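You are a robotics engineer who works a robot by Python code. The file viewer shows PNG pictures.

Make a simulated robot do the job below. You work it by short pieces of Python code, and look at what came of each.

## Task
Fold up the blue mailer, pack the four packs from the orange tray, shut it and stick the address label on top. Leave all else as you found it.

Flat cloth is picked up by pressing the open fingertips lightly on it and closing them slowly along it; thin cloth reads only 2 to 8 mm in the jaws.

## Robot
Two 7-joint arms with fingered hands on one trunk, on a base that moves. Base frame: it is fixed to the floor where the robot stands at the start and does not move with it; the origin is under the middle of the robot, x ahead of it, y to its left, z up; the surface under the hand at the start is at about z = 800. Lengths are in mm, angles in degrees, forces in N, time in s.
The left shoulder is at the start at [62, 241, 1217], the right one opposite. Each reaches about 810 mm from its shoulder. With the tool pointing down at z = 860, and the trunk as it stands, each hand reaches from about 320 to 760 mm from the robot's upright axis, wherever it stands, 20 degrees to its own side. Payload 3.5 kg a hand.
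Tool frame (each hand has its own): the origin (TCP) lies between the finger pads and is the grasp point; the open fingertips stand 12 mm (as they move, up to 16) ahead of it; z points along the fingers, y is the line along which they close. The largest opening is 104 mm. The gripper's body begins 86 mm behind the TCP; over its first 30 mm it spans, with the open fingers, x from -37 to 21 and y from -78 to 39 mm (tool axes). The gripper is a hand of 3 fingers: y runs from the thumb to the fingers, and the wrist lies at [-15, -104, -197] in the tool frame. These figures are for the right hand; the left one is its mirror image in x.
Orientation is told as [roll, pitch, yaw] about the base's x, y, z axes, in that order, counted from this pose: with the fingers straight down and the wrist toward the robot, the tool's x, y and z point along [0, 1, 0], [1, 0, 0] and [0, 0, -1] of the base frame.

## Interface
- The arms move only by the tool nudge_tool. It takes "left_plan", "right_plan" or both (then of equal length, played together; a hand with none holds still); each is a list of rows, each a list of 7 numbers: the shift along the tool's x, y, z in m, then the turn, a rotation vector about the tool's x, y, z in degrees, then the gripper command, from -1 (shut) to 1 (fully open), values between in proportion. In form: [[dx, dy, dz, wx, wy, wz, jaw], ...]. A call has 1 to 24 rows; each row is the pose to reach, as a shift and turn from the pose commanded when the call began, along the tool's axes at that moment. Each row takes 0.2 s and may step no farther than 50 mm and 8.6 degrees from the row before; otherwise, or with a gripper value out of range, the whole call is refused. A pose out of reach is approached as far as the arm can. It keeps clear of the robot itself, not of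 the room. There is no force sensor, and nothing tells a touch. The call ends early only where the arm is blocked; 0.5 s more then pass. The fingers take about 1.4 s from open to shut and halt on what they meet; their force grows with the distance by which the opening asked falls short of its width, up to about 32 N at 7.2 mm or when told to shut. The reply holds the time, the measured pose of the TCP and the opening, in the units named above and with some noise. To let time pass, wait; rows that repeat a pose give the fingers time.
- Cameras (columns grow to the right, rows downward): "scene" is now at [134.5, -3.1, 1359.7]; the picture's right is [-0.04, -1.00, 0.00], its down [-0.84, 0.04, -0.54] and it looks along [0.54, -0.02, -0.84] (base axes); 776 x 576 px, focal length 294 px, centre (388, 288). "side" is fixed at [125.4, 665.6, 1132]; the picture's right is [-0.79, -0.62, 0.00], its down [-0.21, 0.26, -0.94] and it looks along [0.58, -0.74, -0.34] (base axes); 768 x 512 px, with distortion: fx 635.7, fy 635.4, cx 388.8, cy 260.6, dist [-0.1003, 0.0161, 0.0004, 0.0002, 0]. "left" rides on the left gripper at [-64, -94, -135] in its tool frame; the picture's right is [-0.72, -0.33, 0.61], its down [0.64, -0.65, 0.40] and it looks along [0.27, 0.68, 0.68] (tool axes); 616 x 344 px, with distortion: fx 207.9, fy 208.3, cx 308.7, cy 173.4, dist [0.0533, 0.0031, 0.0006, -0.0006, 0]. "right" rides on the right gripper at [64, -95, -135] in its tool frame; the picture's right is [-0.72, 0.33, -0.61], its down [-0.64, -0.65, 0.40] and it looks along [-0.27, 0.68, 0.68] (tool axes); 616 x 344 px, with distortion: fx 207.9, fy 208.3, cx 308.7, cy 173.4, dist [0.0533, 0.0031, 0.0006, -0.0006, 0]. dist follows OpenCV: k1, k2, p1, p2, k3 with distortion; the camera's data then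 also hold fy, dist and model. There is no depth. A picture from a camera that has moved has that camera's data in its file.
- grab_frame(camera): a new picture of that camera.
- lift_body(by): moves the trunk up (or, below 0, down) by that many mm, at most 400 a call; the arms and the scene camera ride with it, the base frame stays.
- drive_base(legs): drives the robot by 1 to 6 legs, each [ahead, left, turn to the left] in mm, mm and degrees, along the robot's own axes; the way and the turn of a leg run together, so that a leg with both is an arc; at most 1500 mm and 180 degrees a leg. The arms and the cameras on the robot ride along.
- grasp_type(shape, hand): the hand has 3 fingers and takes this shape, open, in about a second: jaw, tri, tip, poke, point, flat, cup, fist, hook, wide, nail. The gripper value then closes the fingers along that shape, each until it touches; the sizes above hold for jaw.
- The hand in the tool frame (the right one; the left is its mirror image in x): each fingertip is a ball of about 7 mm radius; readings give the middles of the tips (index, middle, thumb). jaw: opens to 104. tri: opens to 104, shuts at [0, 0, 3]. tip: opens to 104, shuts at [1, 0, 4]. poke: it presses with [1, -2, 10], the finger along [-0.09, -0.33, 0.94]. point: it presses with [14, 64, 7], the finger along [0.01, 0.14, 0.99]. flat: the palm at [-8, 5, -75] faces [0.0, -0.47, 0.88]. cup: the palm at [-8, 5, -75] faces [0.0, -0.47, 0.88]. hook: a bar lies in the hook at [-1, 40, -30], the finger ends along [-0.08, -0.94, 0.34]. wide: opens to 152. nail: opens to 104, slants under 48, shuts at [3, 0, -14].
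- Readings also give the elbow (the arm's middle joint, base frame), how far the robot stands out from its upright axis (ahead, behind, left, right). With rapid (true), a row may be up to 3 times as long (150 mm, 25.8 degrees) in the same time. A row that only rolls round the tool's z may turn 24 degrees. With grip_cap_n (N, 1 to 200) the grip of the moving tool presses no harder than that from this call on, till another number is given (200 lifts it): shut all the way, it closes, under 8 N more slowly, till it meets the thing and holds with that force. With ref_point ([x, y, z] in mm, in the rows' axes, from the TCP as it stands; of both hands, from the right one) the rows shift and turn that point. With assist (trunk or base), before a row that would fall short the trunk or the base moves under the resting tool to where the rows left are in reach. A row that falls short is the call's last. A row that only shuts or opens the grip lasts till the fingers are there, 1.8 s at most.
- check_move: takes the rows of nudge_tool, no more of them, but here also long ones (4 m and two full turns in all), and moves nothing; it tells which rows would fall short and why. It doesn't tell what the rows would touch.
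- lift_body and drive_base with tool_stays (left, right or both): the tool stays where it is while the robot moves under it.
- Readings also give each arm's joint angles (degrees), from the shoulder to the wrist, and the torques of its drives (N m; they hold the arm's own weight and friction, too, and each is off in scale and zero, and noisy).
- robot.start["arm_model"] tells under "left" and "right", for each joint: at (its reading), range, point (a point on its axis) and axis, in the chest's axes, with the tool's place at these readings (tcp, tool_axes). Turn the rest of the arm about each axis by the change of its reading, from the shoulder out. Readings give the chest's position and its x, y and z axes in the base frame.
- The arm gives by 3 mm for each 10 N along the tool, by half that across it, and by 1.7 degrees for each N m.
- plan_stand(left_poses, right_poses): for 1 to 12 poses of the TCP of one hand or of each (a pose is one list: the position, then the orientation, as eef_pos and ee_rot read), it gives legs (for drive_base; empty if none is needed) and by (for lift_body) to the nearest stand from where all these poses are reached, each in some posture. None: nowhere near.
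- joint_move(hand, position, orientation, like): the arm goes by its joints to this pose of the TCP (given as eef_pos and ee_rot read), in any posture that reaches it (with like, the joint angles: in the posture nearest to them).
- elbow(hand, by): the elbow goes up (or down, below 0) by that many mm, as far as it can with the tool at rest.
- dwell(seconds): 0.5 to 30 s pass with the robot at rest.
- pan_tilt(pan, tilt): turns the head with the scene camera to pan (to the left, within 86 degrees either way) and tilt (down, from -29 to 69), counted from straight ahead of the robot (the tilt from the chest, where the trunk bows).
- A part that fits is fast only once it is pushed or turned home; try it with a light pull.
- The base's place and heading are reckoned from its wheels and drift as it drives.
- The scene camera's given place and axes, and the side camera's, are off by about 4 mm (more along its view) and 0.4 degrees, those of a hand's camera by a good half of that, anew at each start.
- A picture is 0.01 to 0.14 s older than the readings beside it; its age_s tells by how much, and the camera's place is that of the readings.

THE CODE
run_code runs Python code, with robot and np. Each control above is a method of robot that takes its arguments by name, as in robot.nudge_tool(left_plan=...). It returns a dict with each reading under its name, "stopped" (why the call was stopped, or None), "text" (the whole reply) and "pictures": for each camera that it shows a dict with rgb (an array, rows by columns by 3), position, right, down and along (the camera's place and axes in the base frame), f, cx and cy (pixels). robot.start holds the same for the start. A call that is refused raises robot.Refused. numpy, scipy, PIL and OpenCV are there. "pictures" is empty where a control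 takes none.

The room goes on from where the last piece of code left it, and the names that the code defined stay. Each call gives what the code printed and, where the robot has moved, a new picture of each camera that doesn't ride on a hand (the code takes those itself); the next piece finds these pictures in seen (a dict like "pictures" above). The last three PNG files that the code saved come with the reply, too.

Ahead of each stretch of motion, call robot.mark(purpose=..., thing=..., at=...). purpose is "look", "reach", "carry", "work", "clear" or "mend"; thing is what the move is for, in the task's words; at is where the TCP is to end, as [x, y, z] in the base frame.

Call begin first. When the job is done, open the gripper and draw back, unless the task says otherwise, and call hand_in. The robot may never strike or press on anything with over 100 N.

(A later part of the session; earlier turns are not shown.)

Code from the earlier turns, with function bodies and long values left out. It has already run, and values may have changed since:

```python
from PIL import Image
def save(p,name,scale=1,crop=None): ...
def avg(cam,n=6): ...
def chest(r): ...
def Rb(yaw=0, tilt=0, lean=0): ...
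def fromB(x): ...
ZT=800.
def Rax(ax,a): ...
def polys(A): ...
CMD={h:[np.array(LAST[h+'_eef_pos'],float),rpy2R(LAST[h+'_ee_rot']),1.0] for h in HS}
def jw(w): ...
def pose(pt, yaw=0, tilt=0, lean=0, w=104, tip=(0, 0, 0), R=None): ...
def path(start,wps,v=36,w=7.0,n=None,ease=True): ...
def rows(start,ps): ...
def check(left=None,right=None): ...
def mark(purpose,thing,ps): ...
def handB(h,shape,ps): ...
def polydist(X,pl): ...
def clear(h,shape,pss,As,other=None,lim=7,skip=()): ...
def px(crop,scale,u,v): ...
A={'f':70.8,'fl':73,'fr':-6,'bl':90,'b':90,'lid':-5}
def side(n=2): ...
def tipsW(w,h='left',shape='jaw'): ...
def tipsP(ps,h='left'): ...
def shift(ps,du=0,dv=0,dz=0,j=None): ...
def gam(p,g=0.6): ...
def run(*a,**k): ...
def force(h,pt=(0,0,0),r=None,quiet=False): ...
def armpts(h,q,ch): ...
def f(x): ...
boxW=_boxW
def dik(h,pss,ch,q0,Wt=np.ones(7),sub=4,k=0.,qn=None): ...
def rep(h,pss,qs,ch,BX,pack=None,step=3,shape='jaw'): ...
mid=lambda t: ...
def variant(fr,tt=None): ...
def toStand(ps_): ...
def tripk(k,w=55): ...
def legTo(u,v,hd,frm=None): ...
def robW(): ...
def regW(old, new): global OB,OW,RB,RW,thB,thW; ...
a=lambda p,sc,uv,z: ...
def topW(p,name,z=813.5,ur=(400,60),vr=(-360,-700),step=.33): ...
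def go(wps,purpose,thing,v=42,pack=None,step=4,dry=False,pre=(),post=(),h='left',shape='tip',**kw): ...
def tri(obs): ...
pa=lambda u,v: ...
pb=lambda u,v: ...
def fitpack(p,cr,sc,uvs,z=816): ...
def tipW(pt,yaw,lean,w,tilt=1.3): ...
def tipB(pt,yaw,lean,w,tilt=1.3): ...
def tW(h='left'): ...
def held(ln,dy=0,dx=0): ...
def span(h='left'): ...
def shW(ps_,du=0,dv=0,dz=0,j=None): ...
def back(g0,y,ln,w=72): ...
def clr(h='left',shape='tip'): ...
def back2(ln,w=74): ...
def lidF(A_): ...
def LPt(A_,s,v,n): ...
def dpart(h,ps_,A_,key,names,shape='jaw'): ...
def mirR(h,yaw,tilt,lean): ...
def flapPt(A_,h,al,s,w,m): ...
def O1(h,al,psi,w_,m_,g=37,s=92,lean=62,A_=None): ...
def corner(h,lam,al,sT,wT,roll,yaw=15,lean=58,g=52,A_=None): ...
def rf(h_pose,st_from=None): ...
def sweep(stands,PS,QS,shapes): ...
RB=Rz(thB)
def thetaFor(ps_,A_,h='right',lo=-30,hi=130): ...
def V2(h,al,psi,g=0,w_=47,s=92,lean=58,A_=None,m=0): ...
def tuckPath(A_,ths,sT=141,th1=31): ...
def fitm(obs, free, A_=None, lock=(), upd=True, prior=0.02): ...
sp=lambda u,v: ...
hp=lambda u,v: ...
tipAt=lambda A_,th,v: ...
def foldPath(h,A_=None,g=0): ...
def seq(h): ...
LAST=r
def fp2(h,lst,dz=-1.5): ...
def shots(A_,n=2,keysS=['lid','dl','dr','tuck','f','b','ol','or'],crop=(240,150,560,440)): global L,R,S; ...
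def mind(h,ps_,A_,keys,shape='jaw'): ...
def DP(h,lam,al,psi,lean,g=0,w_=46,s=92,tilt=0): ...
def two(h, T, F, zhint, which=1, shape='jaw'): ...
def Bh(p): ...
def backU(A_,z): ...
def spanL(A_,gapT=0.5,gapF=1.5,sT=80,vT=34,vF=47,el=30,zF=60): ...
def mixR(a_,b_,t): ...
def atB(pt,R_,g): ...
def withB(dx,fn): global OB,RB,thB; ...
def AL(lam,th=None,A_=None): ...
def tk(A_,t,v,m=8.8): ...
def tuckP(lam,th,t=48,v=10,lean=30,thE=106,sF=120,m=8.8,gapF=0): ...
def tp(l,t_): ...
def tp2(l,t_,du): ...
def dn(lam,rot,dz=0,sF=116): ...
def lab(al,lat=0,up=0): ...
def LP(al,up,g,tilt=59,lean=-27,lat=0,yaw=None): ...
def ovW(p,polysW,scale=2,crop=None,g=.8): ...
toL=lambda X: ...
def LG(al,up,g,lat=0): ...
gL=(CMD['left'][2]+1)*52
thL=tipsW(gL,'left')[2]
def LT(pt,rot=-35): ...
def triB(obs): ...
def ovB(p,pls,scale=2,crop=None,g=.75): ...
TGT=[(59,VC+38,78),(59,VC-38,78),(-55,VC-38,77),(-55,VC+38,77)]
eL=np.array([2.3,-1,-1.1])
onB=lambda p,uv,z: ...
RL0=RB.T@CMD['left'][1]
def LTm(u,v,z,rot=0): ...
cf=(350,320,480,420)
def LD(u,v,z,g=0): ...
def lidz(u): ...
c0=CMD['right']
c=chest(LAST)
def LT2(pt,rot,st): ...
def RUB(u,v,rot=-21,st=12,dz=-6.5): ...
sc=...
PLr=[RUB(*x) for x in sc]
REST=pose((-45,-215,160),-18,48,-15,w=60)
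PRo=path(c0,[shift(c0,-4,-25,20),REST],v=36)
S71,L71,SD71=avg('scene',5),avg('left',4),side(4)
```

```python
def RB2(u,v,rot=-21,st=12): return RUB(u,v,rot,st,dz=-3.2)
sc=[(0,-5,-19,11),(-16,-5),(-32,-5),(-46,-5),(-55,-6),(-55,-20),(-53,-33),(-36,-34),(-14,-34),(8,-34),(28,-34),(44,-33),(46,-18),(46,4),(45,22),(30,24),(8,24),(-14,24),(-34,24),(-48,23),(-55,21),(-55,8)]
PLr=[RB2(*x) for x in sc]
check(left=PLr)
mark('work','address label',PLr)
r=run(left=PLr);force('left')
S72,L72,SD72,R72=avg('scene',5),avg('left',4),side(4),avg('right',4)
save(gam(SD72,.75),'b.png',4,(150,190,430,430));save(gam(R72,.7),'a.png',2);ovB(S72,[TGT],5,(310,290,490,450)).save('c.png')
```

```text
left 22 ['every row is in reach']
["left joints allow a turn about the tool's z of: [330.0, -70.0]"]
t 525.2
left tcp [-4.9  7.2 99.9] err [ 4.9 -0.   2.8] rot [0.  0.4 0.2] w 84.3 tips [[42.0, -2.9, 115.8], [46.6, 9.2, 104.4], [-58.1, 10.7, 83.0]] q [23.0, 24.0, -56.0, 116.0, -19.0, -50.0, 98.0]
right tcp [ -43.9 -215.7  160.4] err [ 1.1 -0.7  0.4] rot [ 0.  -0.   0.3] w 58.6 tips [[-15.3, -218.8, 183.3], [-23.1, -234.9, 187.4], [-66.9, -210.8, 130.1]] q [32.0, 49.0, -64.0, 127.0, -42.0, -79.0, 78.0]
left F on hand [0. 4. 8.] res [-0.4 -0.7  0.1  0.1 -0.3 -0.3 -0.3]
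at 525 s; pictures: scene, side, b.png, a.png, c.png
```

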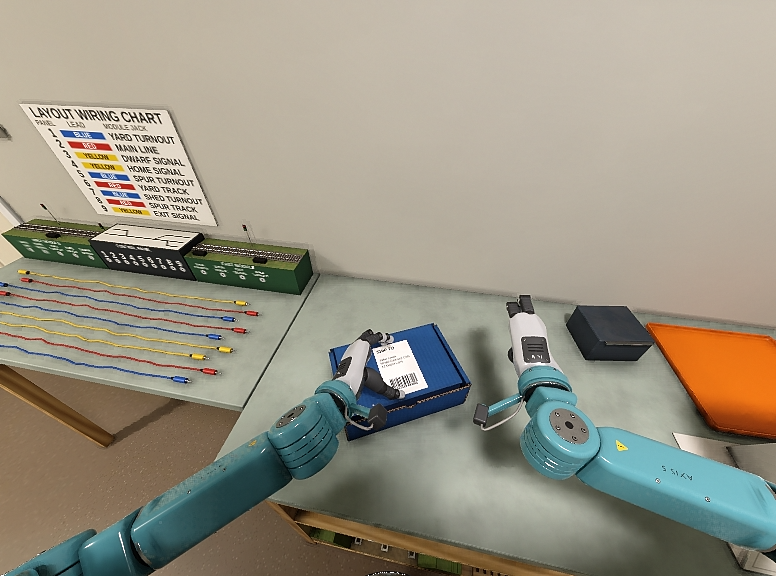

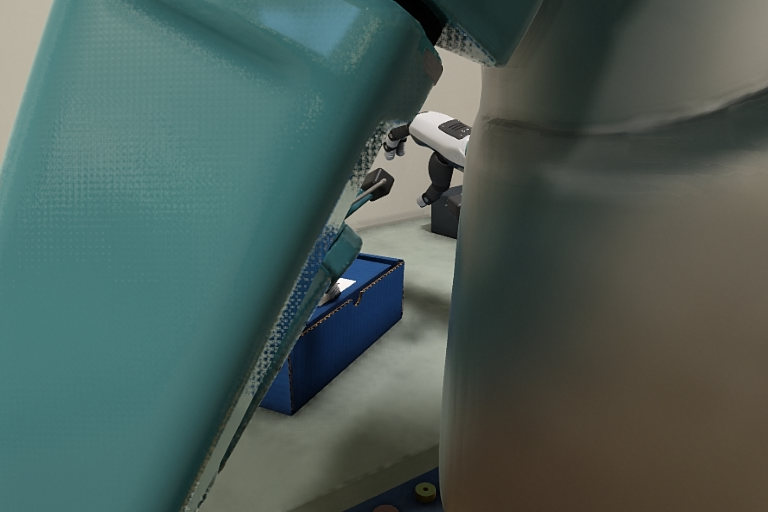

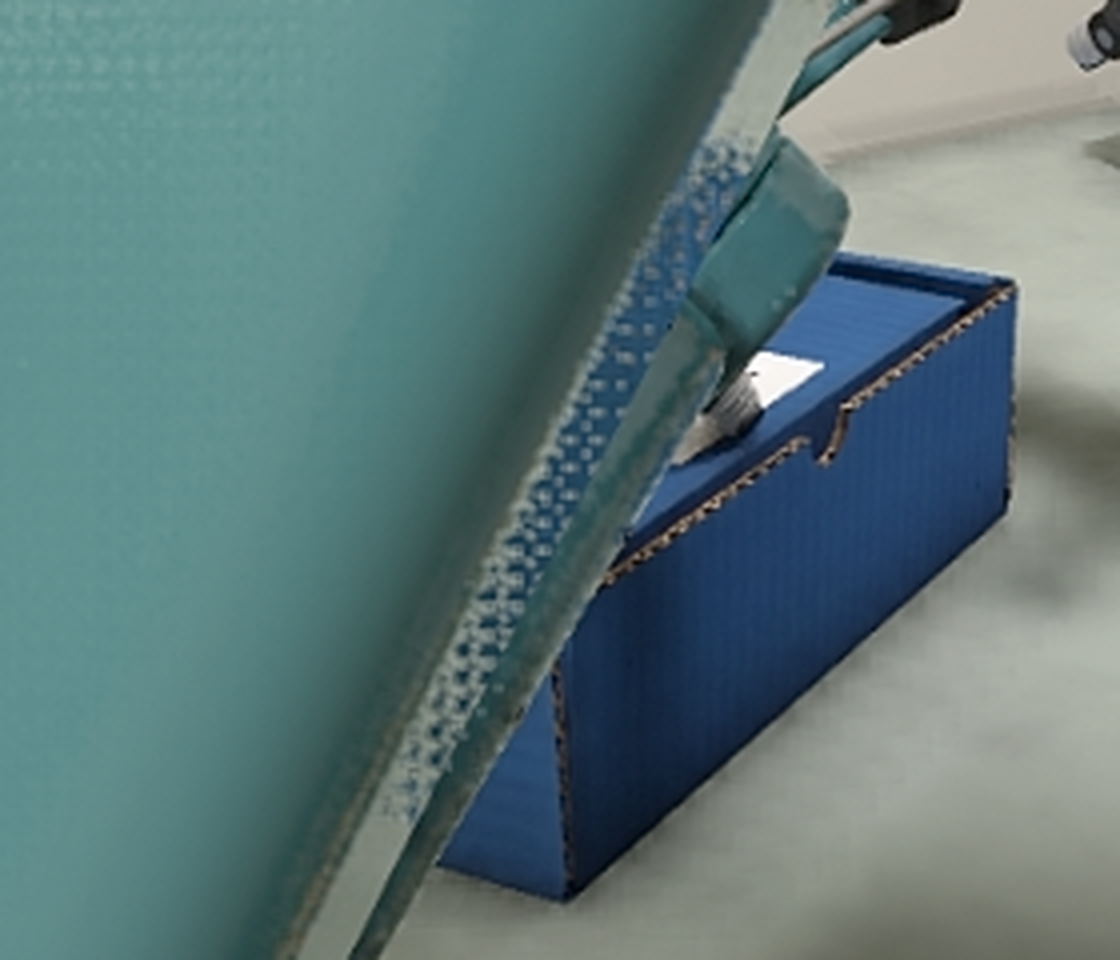

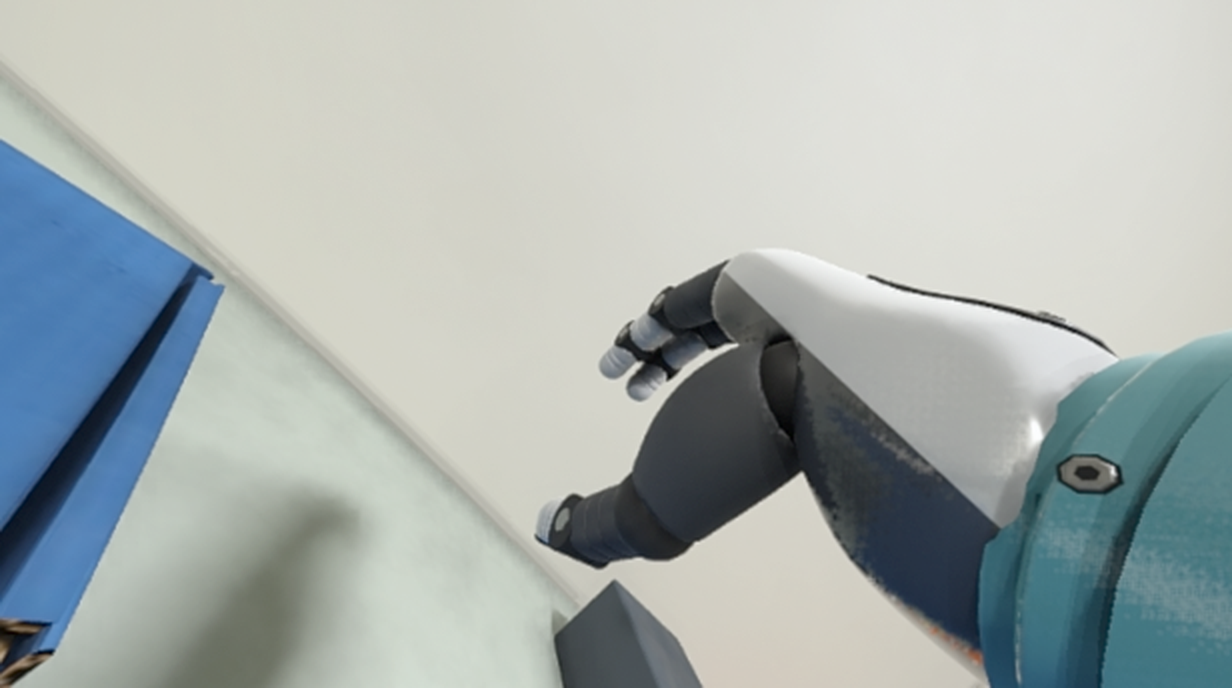

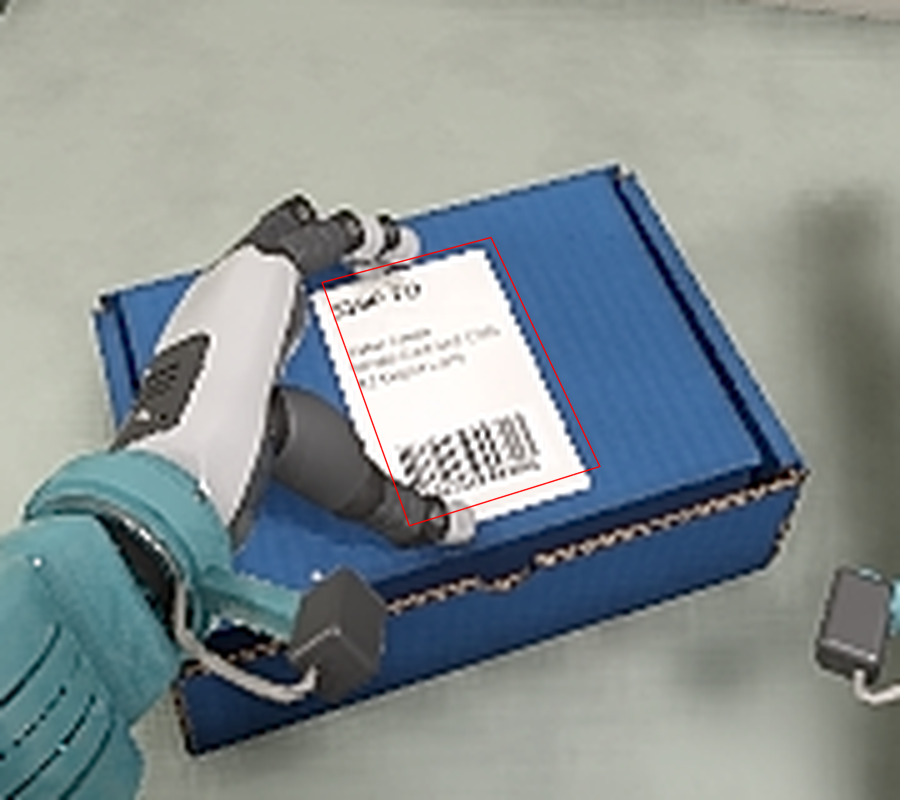

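```python
LEND=LT2([45,130,160],22,0)
PL_=path(CMD['left'],[LT2([-54,12,106],-21,12),LT2([-15,55,145],-5,8),LEND],v=36)
c=chest(LAST);rep('left',PL_,dik('left',PL_,c,LAST['left_joint angles'],sub=2),c,boxW(),step=2)
clear('left','jaw',PL_,A,lim=10)
t=robot.check_move(left_plan=rows(CMD['left'],PL_))['text'];print(t.split('\n')[0])
if t.startswith('every row'):
    mark('clear','address label',PL_)
    r=run(left=PL_)
    S73,L73,SD73,R73=avg('scene',10),avg('left',6),side(6),avg('right',4)
    save(gam(SD73,.7),'b.png',4,(140,215,430,430));save(gam(L73,.7),'a.png',2);save(gam(S73,.8),'c.png',6,(315,305,485,450))
```

```text
0 [ 11 198 915] [ 24  25 -56 119 -18 -53  97] e 0 sw 37 arm box 95 hand box 17
2 [ 16 235 944] [ 28  31 -50 124   0 -58  98] e 0 sw 44 arm box 136 hand box 54
4 [ 24 283 948] [ 31  38 -44 121  21 -54  99] e 0 sw 52 arm box 168 hand box 50
6 [ 27 325 946] [ 34  45 -41 115  42 -49  97] e 0 sw 59 arm box 196 hand box 49
8 [ 28 354 940] [ 36  49 -41 108  59 -47  91] e 0 sw 63 arm box 213 hand box 52
every row is in reach
["left joints allow a turn about the tool's z of: [30.0, -140.0]"]
t 527.7
left tcp [ 92.7 131.8 139.5] err [ 4.5 -0.7 -0.7] rot [0.1 0.  0.5] w 84.3 tips [[139.2, 125.5, 120.8], [133.3, 135.0, 107.7], [46.4, 129.6, 161.0]] q [36.0, 48.0, -40.0, 108.0, 59.0, -47.0, 90.0]
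right tcp [ -43.6 -216.3  159.9] err [ 1.4 -1.3 -0.1] rot [ 0.1 -0.   0.3] w 58.6 tips [[-14.9, -219.5, 182.8], [-22.7, -235.6, 186.9], [-66.5, -211.4, 129.6]] q [32.0, 49.0, -64.0, 127.0, -42.0, -79.0, 78.0]
at 528 s; pictures: scene, side, b.png, a.png, c.png
```

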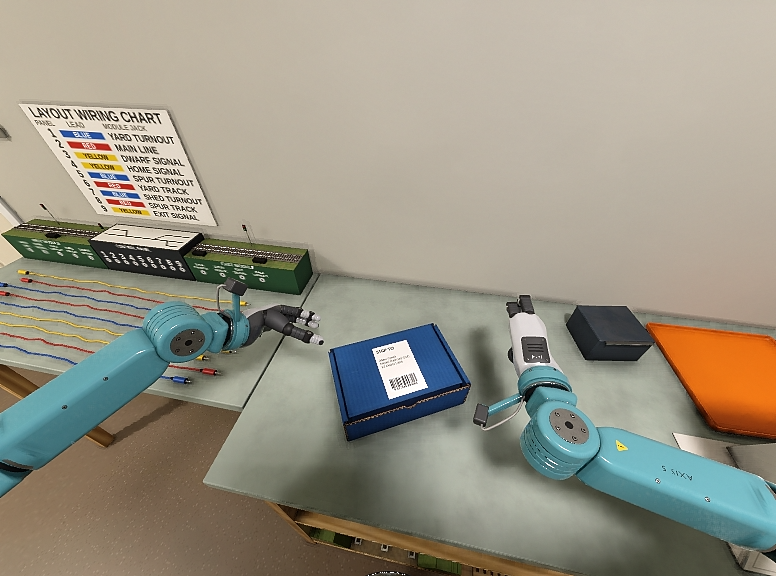

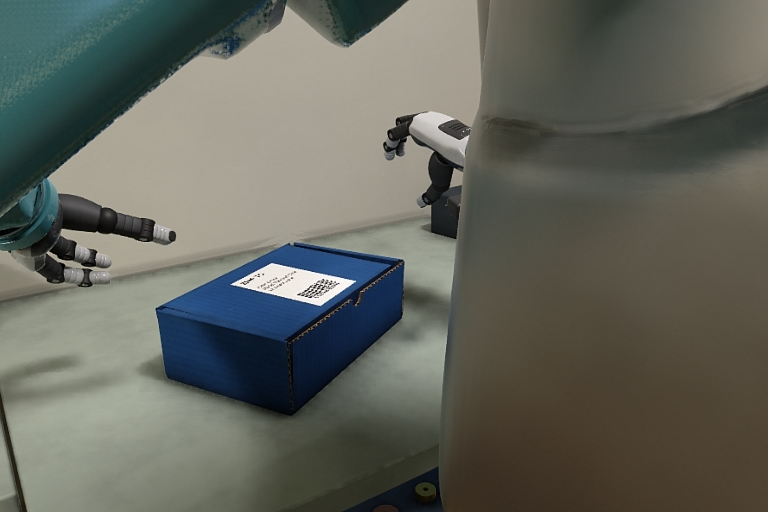

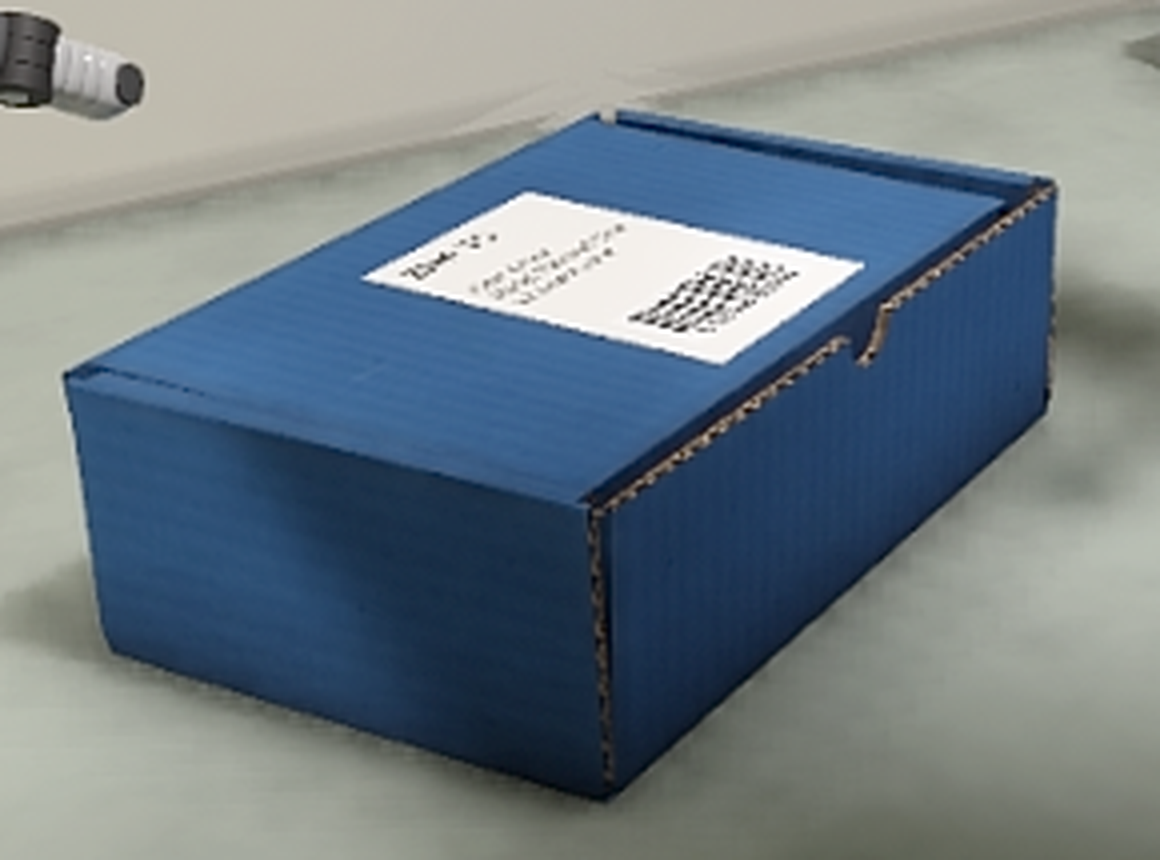

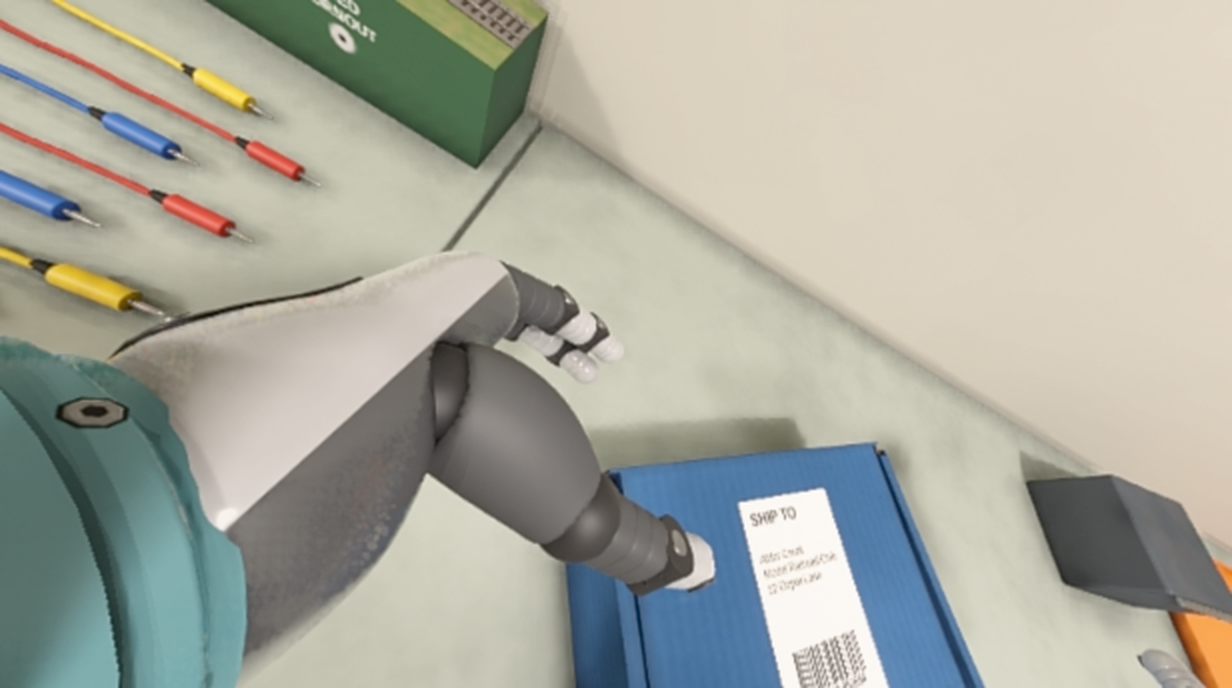

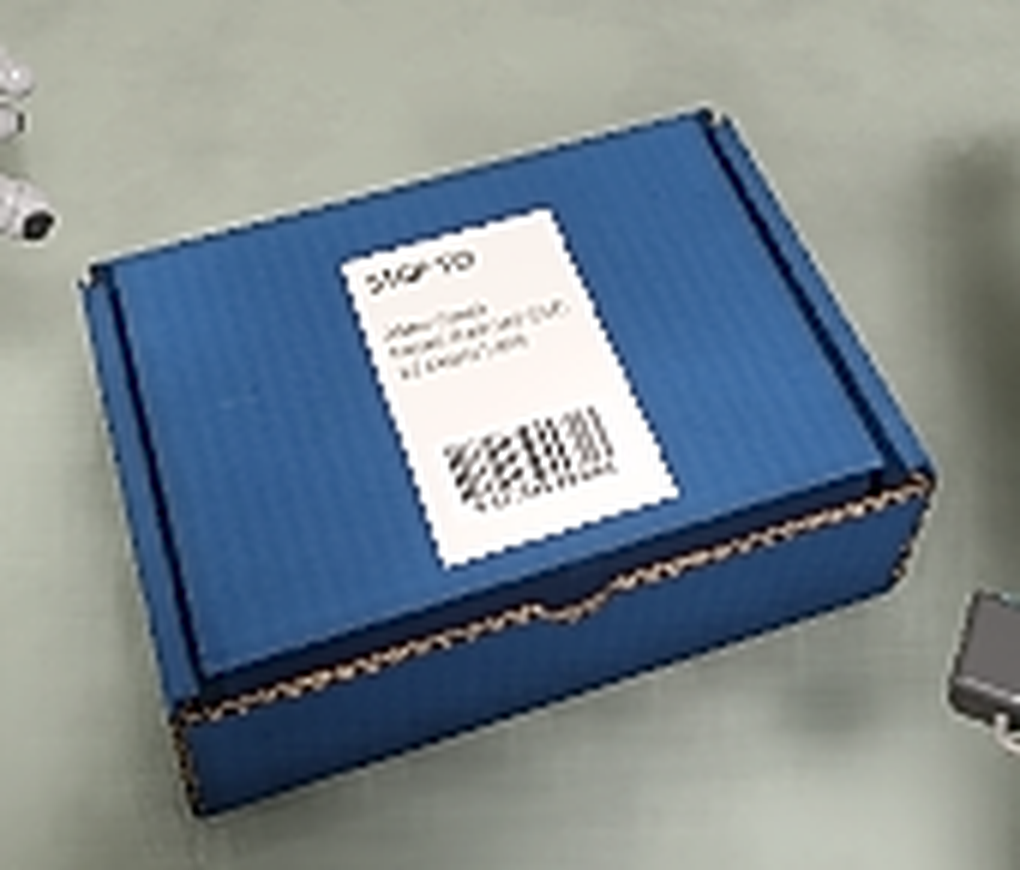

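```python
cg=(315,305,485,450);ch_=(140,215,430,430)
obs=[(S73,px(cg,6,80,285),(76.5,121.5,78)),(S73,px(cg,6,730,120),(76.5,-121.5,78)),(S73,px(cg,6,168,708),(-76.5,121.5,78)),(S73,px(cg,6,935,472),(-76.5,-121.5,78)),(S73,px(cg,6,197,815),(-77.5,121,0)),(S73,px(cg,6,898,582),(-77.5,-121,0))]
x=fitm(obs,[],upd=True,prior=.01)
for n_,uv,z in [('lidFL',(203,678),75),('lidFR',(886,470),75),('hingeL',(103,264),78),('hingeR',(706,108),78),('wallL',(300,688),76.5),('wallR',(800,527),76.5),('labFL',(340,262),77.5),('labFR',(549,207),77.5),('labNL',(445,569),75.5),('labNR',(679,492),75.5)]:
    print(n_,onB(S73,px(cg,6,*uv),z))
print('before rub (S64): lidFL/FR');
```

```text
[-1.6 -0.2 -0.5] {} res [0.5, -0.7, -0.2, -0.5, 0.4, -0.0, -0.2, -0.4, 0.2, 0.7, -1.1, 1.7]
B [617.1 221.8   0. ] 12.24
lidFL [-69.6 110.9  75. ]
lidFR [ -70.6 -108.5   75. ]
hingeL [ 81.3 113.8  78. ]
hingeR [  83.2 -115.1   78. ]
wallL [-81.5  85.   76.5]
wallR [-80.4 -73.4  76.5]
labFL [57.4 35.1 77.5]
labFR [ 57.7 -42.5  77.5]
labNL [-59.6  34.4  75.5]
labNR [-57.9 -43.   75.5]
before rub (S64): lidFL/FR
at 528 s; pictures: none, as the robot has not moved
```

```python
A.update(b=85.5,lid=95.5,f=86.5,tuck=86)
mL=tipsW(gL,'left')[1];gR=(CMD['right'][2]+1)*52;tR=tipsW(gR,'right')[2]
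RLq=Rax([0,1,0],14)@RB.T@CMD['left'][1];RRq=Rb(0,32,22)
eL2=np.array([3,-.7,-.8]);eR2=np.array([1.4,-.5,0])
def QL(u,v=30,z=64): return pose(np.array([u,v,z])-eL2,w=gL,R=RLq,tip=mL)
def QR(u,v=28,z=66): return pose(np.array([u,v,z])-eR2,w=gR,R=RRq,tip=tR)
uL=82+7;uR=-81.9-7.3
PL_=path(CMD['left'],[QL(uL+22,62,84),QL(uL+4)],v=30)
PR_=path(CMD['right'],[[fromB([-80,-110,140+ZT]),mixR(CMD['right'],QR(uR),.5),CMD['right'][2]],QR(uR-20,5,88),QR(uR-4)],v=36)
n=max(len(PL_),len(PR_));PL_=path(CMD['left'],[QL(uL+22,62,84),QL(uL+4)],n=n)
SQ_L=[QL(uL-1),QL(uL-6),QL(uL-10)];SQ_R=[QR(uR+1),QR(uR+6),QR(uR+10)]
print(n,tipsP(QL(uL),'left').tolist(),tipsP(QR(uR),'right').tolist())
print('L');clear('left','jaw',[shift(p_,*eL2) for p_ in PL_+[QL(uL)]],A,other=('right','jaw',PR_),lim=10)
print('R');clear('right','jaw',[shift(p_,*eR2) for p_ in PR_+[QR(uR)]],A,lim=10)
c=chest(LAST)
for h,P_ in (('left',PL_+SQ_L),('right',PR_+SQ_R)): rep(h,P_,dik(h,P_,c,LAST[h+'_joint angles'],sub=2),c,boxW(),step=4)
print(robot.check_move(left_plan=rows(CMD['left'],PL_+SQ_L),right_plan=rows(CMD['right'],PR_+SQ_R))['text'].split('\n')[0])
```

```text
10 [[95.5, 22.0, 76.6], [86.0, 30.7, 64.8], [16.5, 25.9, 136.7]] [[-27.8, 34.3, 107.1], [-24.6, 18.0, 101.8], [-90.6, 28.5, 66.0]]
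L
8 b:middletip 7, lid:middletip 9
9 b:middletip 4, lid:middletip 8
10 b:middletip -0, lid:middletip 6
R
9 f:thumbtip 5
10 f:thumbtip 1
0 [ 31 348 940] [ 37  47 -40 108  60 -48  91] e 0 sw 62 arm box 209 hand box 47
4 [ 52 300 930] [ 42  38 -44 101  61 -55  95] e 0 sw 55 arm box 174 hand box 27
8 [ 59 255 909] [ 43  31 -47  97  56 -56  99] e 0 sw 51 arm box 134 hand box 4
12 [ 47 241 905] [ 41  31 -48 101  53 -56 102] e 0 sw 51 arm box 129 hand box -8
0 [ 88  -4 958] [ 31  50 -65 130 -42 -79  78] e 0 sw 66 arm board 89 hand box 78
4 [  4  70 937] [ 29  53 -69 138 -33 -64  84] e 0 sw 67 arm board 99 hand box 37
8 [-48 170 900] [ 32  43 -73 128 -25 -45  87] e 0 sw 60 arm board 86 hand box 15
12 [-34 191 888] [ 34  39 -73 122 -24 -43  86] e 0 sw 58 arm board 87 hand box -8
every row is in reach
at 528 s; pictures: scene, side
```

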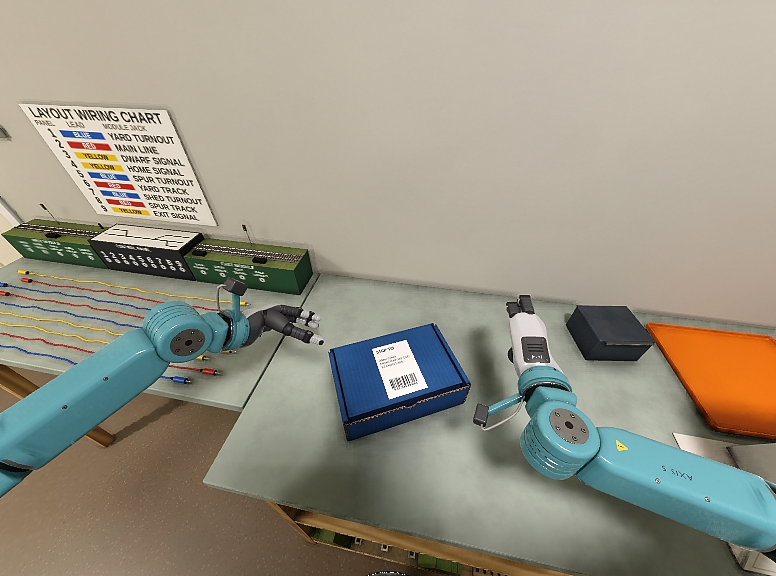

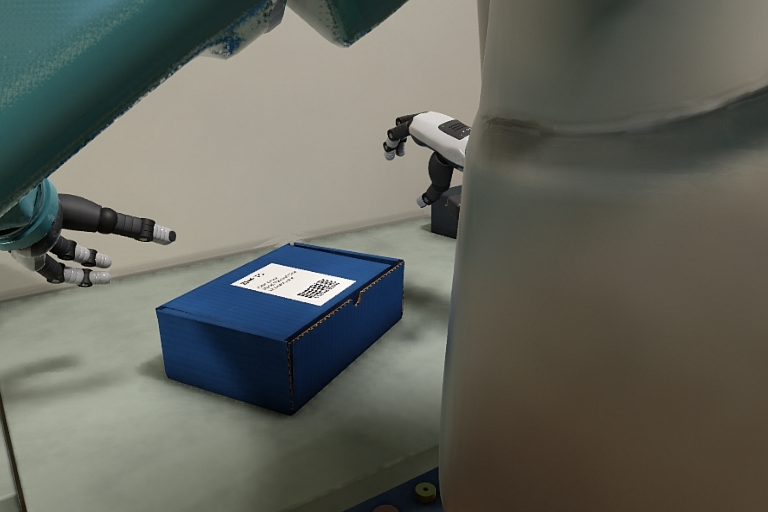

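```python
mark('mend','lid of the mailer',SQ_R)
r=run(left=PL_+SQ_L,right=PR_+SQ_R,grip_cap_n=200);force('left');force('right')
S74,SD74=avg('scene',6),side(4)
save(gam(SD74,.7),'b.png',4,(100,170,430,430));save(gam(S74,.8),'c.png',6,(315,305,485,450))
```

```text
["left joints allow a turn about the tool's z of: [40.0, -110.0]", "right joints allow a turn about the tool's z of: [100.0, -310.0]"]
t 530.8
left tcp [ 52.4  27.7 105. ] err [ 6.8 -0.1 -0.4] rot [ 0.  -0.7  0.2] w 86.5 tips [[93.4, 21.7, 76.1], [88.7, 31.0, 63.0], [12.3, 25.4, 136.6]] q [41.0, 31.0, -48.0, 100.0, 53.0, -55.0, 102.0]
right tcp [-51.4  26.   87.3] err [-1.7 -1.5 -1. ] rot [-0.   0.3  0.3] w 61.0 tips [[-20.4, 34.1, 105.2], [-15.4, 17.2, 100.1], [-86.0, 25.8, 63.5]] q [34.0, 40.0, -74.0, 123.0, -24.0, -43.0, 87.0]
left F on hand [12. -6. -3.] res [-1.1 -0.3  1.1  0.3 -0.1 -0.   0.4]
right F on hand [-2.  2. -0.] res [ 0.3  0.1 -0.2 -0.   0.1  0.  -0. ]
at 531 s; pictures: scene, side, b.png, c.png
```

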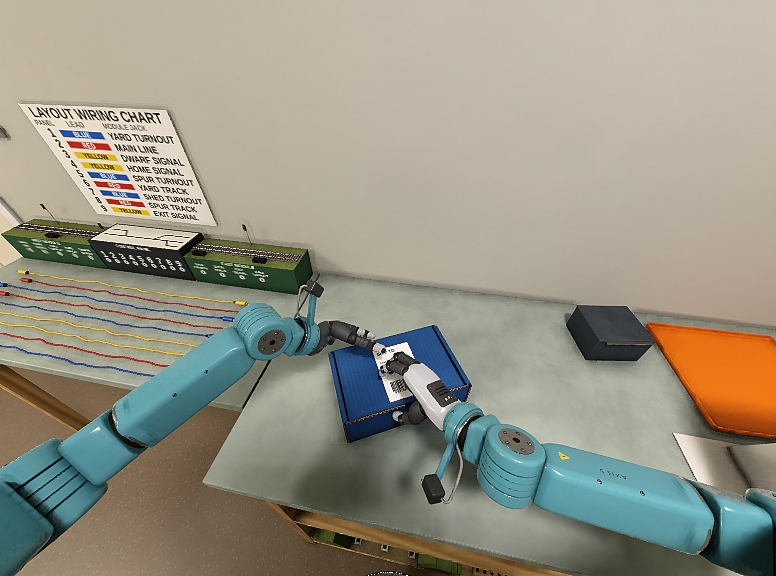

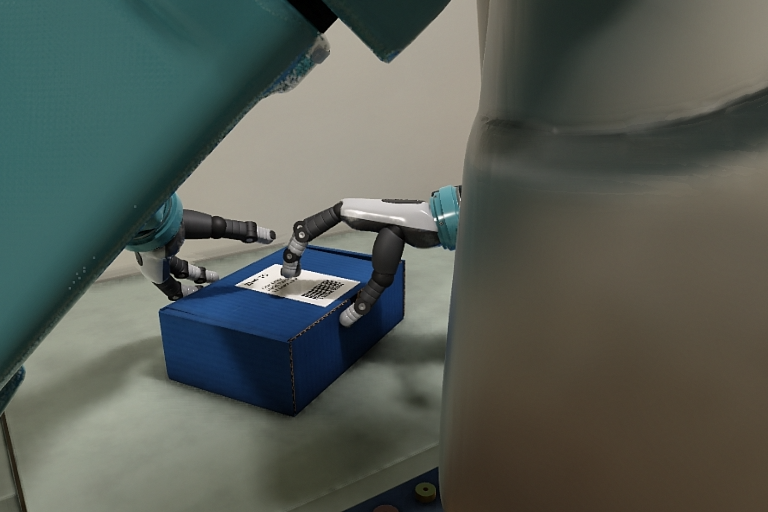

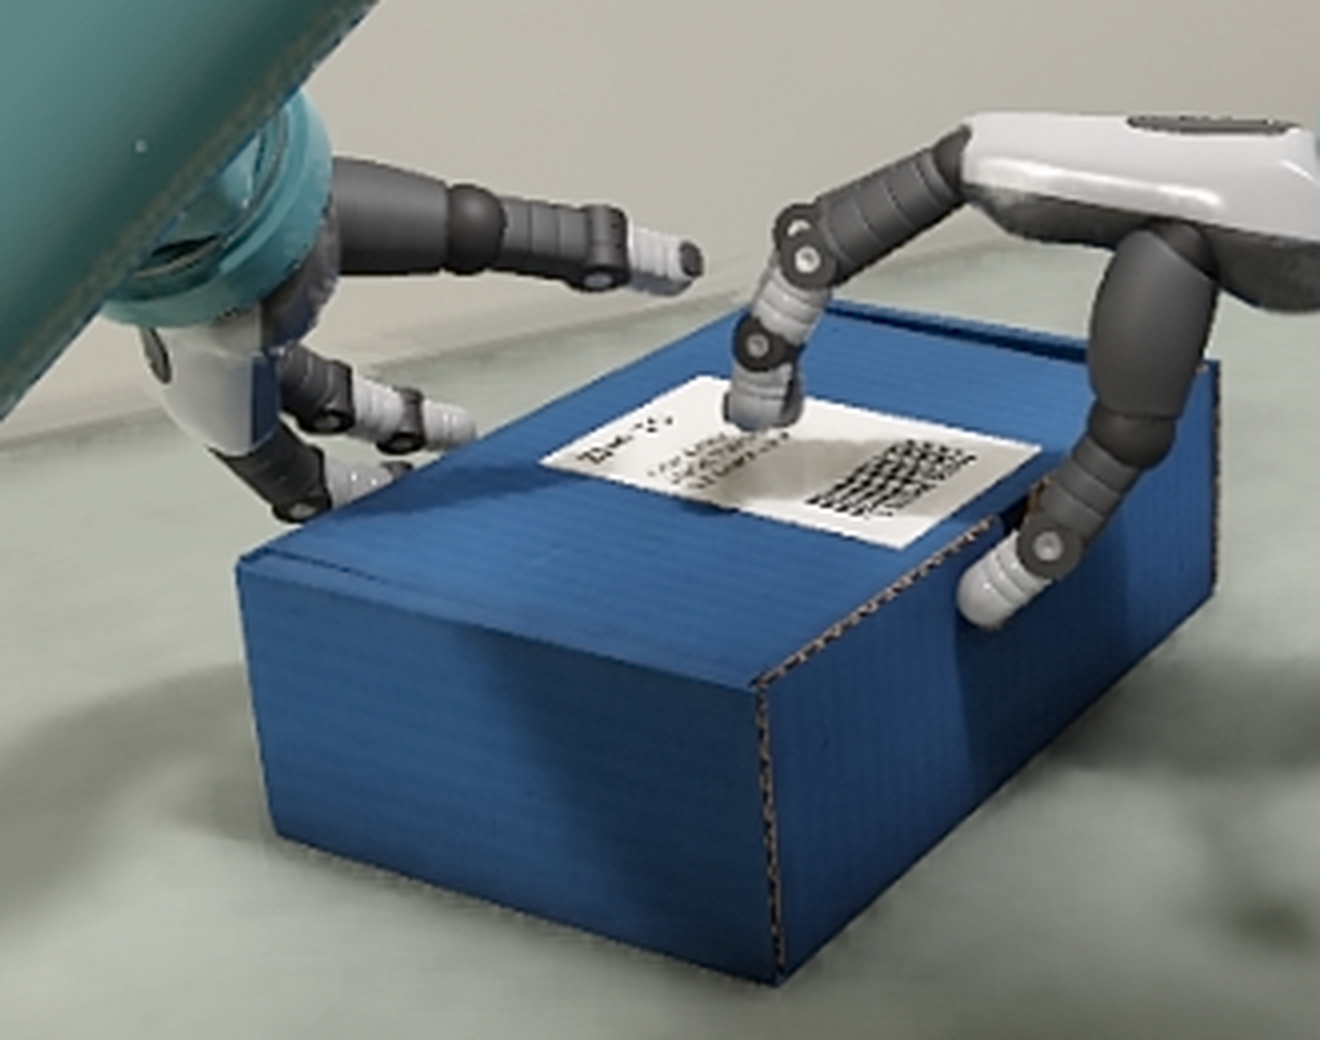

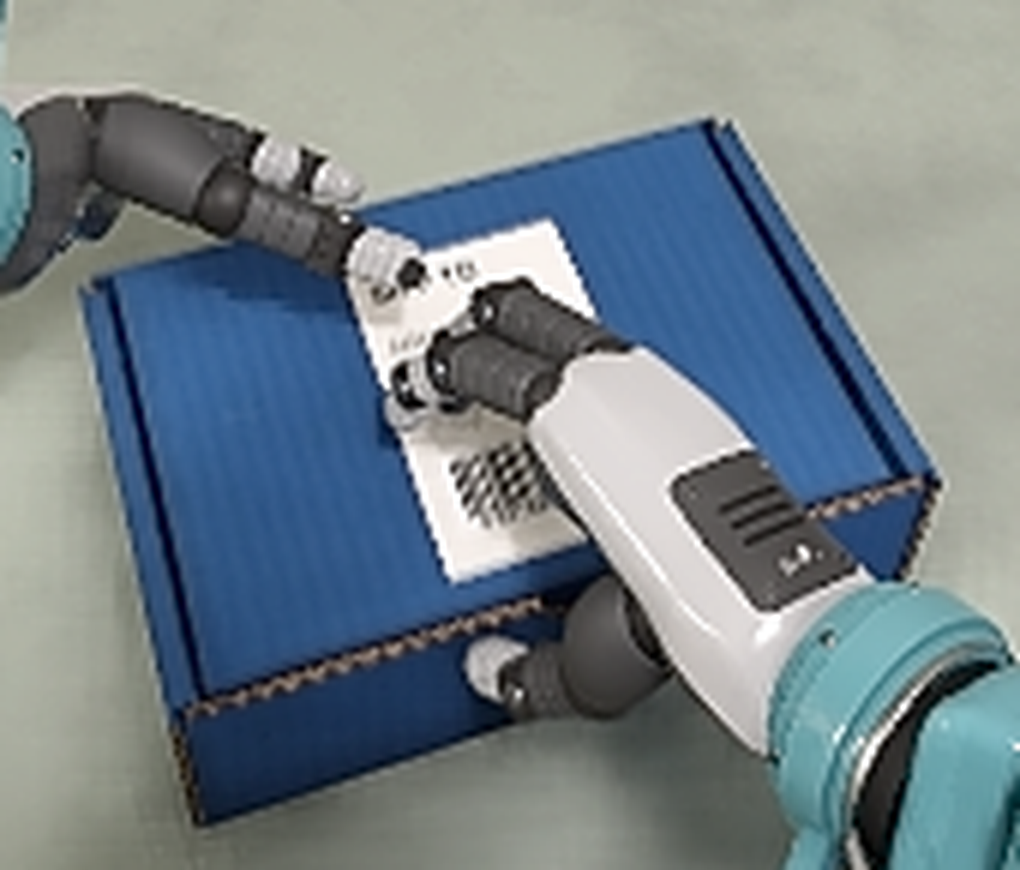

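```python
def opn(ps,g): return [ps[0],ps[1],jw(g)]
LE=atB((85,175,190),CMD['left'][1],104)
RE=atB((-50,-190,190),CMD['right'][1],104)
l_=[QL(uL-3),QL(uL+7)];r_=[QR(uR+3),QR(uR-7)]
PL_=l_+path(l_[-1],[opn(QL(uL+18,55,95),gL+4),LE],n=7)
PR_=r_+path(r_[-1],[opn(QR(uR-14,5,100),gR+8),RE],n=7)
print(len(PL_),len(PR_))
A.update(b=89,lid=92,f=89)
print('L');clear('left','jaw',[shift(p_,*eL2) for p_ in PL_],A,other=('right','jaw',PR_),lim=8)
print('R');clear('right','jaw',[shift(p_,*eR2) for p_ in PR_],A,lim=8)
c=chest(LAST)
for h,P_ in (('left',PL_),('right',PR_)): rep(h,P_,dik(h,P_,c,LAST[h+'_joint angles'],sub=2),c,boxW(),step=2)
print(robot.check_move(left_plan=rows(CMD['left'],PL_),right_plan=rows(CMD['right'],PR_))['text'].split('\n')[0])
```

```text
9 9
L
0 b:middletip 1, lid:middletip 7
R
0 f:thumbtip 0, lid:thumbtip 8, tuck:thumbtip 5
0 [ 53 245 905] [ 42  31 -48  99  54 -55 102] e 0 sw 51 arm box 129 hand box -2
2 [ 61 260 918] [ 43  32 -47  98  57 -56 100] e 0 sw 52 arm box 143 hand box 12
4 [ 49 300 953] [ 45  38 -43 103  64 -59  98] e 0 sw 55 arm box 195 hand box 40
6 [ 27 348 979] [ 44  47 -39 106  73 -61  95] e 0 sw 60 arm box 246 hand box 64
8 [  3 387 990] [ 40  54 -34 108  80 -60  90] e 0 sw 64 arm box 285 hand box 90
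0 [-40 187 888] [ 33  40 -74 124 -26 -44  87] e 0 sw 58 arm board 87 hand box 2
2 [-46 171 907] [ 33  44 -73 129 -24 -46  86] e 0 sw 61 arm board 84 hand box 18
4 [-22 118 953] [ 39  57 -70 137 -14 -41  88] e 0 sw 75 arm board 94 hand box 54
6 [ 28  58 982] [ 44  71 -66 134  -4 -27  90] e 0 sw 88 arm board 113 hand box 73
8 [ 80   6 990] [ 51  77 -68 123   4 -11  87] e 0 sw 94 arm board 90 hand box 99
every row is in reach
at 531 s; pictures: scene, side
```

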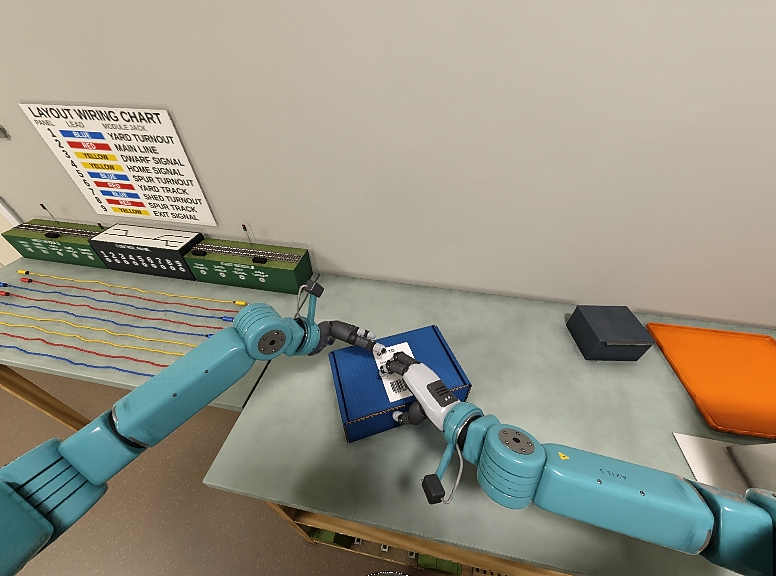

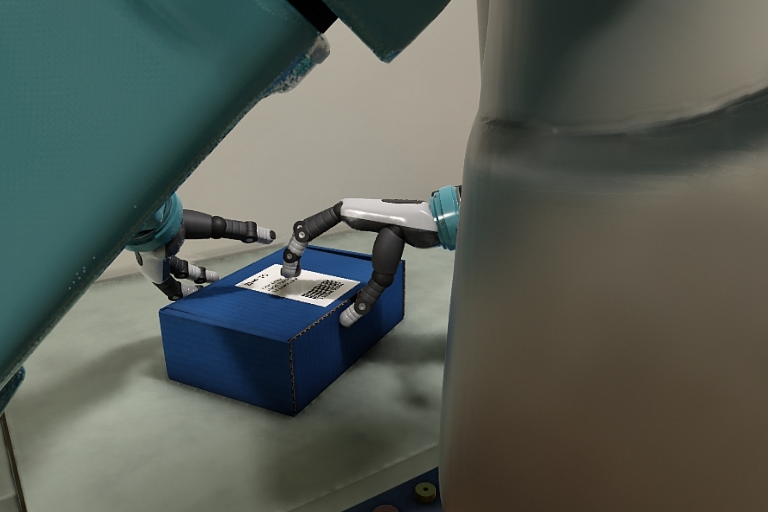

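```python
qe=dik('left',PL_,c,LAST['left_joint angles'],sub=2)[-1];Xa,ra=armpts('left',qe,c)
dcam=(np.linalg.norm(Xa-np.array(SD74['position']),axis=1)-ra).min();print('arm to side camera',round(dcam))
if dcam>60:
    mark('clear','mailer',PR_)
    r=run(left=PL_,right=PR_)
    S75,SD75=avg('scene',6),side(4)
    r=robot.dwell(seconds=4);LAST=r
    S76,SD76,L76,R76=avg('scene',10),side(6),avg('left',4),avg('right',4)
    save(gam(SD76,.7),'b.png',4,(140,215,430,430));save(gam(S76,.8),'c.png',6,cg)
    a_=np.array(Image.fromarray(gam(L76,.7)['rgb']));b_=np.array(Image.fromarray(gam(R76,.7)['rgb']));save(np.vstack([a_,b_]),'a.png',1.6)
    print('change in 4 s',np.abs(SD75['rgb'][230:420,150:410].astype(int)-SD76['rgb'][230:420,150:410]).max(axis=2).mean().round(2))
```

```text
arm to side camera 101
["left joints allow a turn about the tool's z of: [150.0, -120.0]", "right joints allow a turn about the tool's z of: [140.0, -310.0]"]
t 533.7
left tcp [ 85.6 173.5 190.6] err [ 0.6 -1.5  0.6] rot [ 0.  -0.1  0.1] w 98.0 tips [[129.3, 167.5, 158.2], [123.6, 175.4, 144.5], [38.8, 171.4, 228.6]] q [41.0, 54.0, -34.0, 108.0, 80.0, -60.0, 90.0]
right tcp [ -48.9 -193.8  191.9] err [ 1.1 -3.8  1.9] rot [0.2 0.2 0.3] w 103.3 tips [[-0.2, -187.5, 221.5], [5.7, -202.1, 216.1], [-98.0, -194.1, 159.0]] q [52.0, 77.0, -68.0, 122.0, 9.0, -10.0, 83.0]
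change in 4 s 0.76
at 542 s; pictures: scene, side, b.png, c.png, a.png
```

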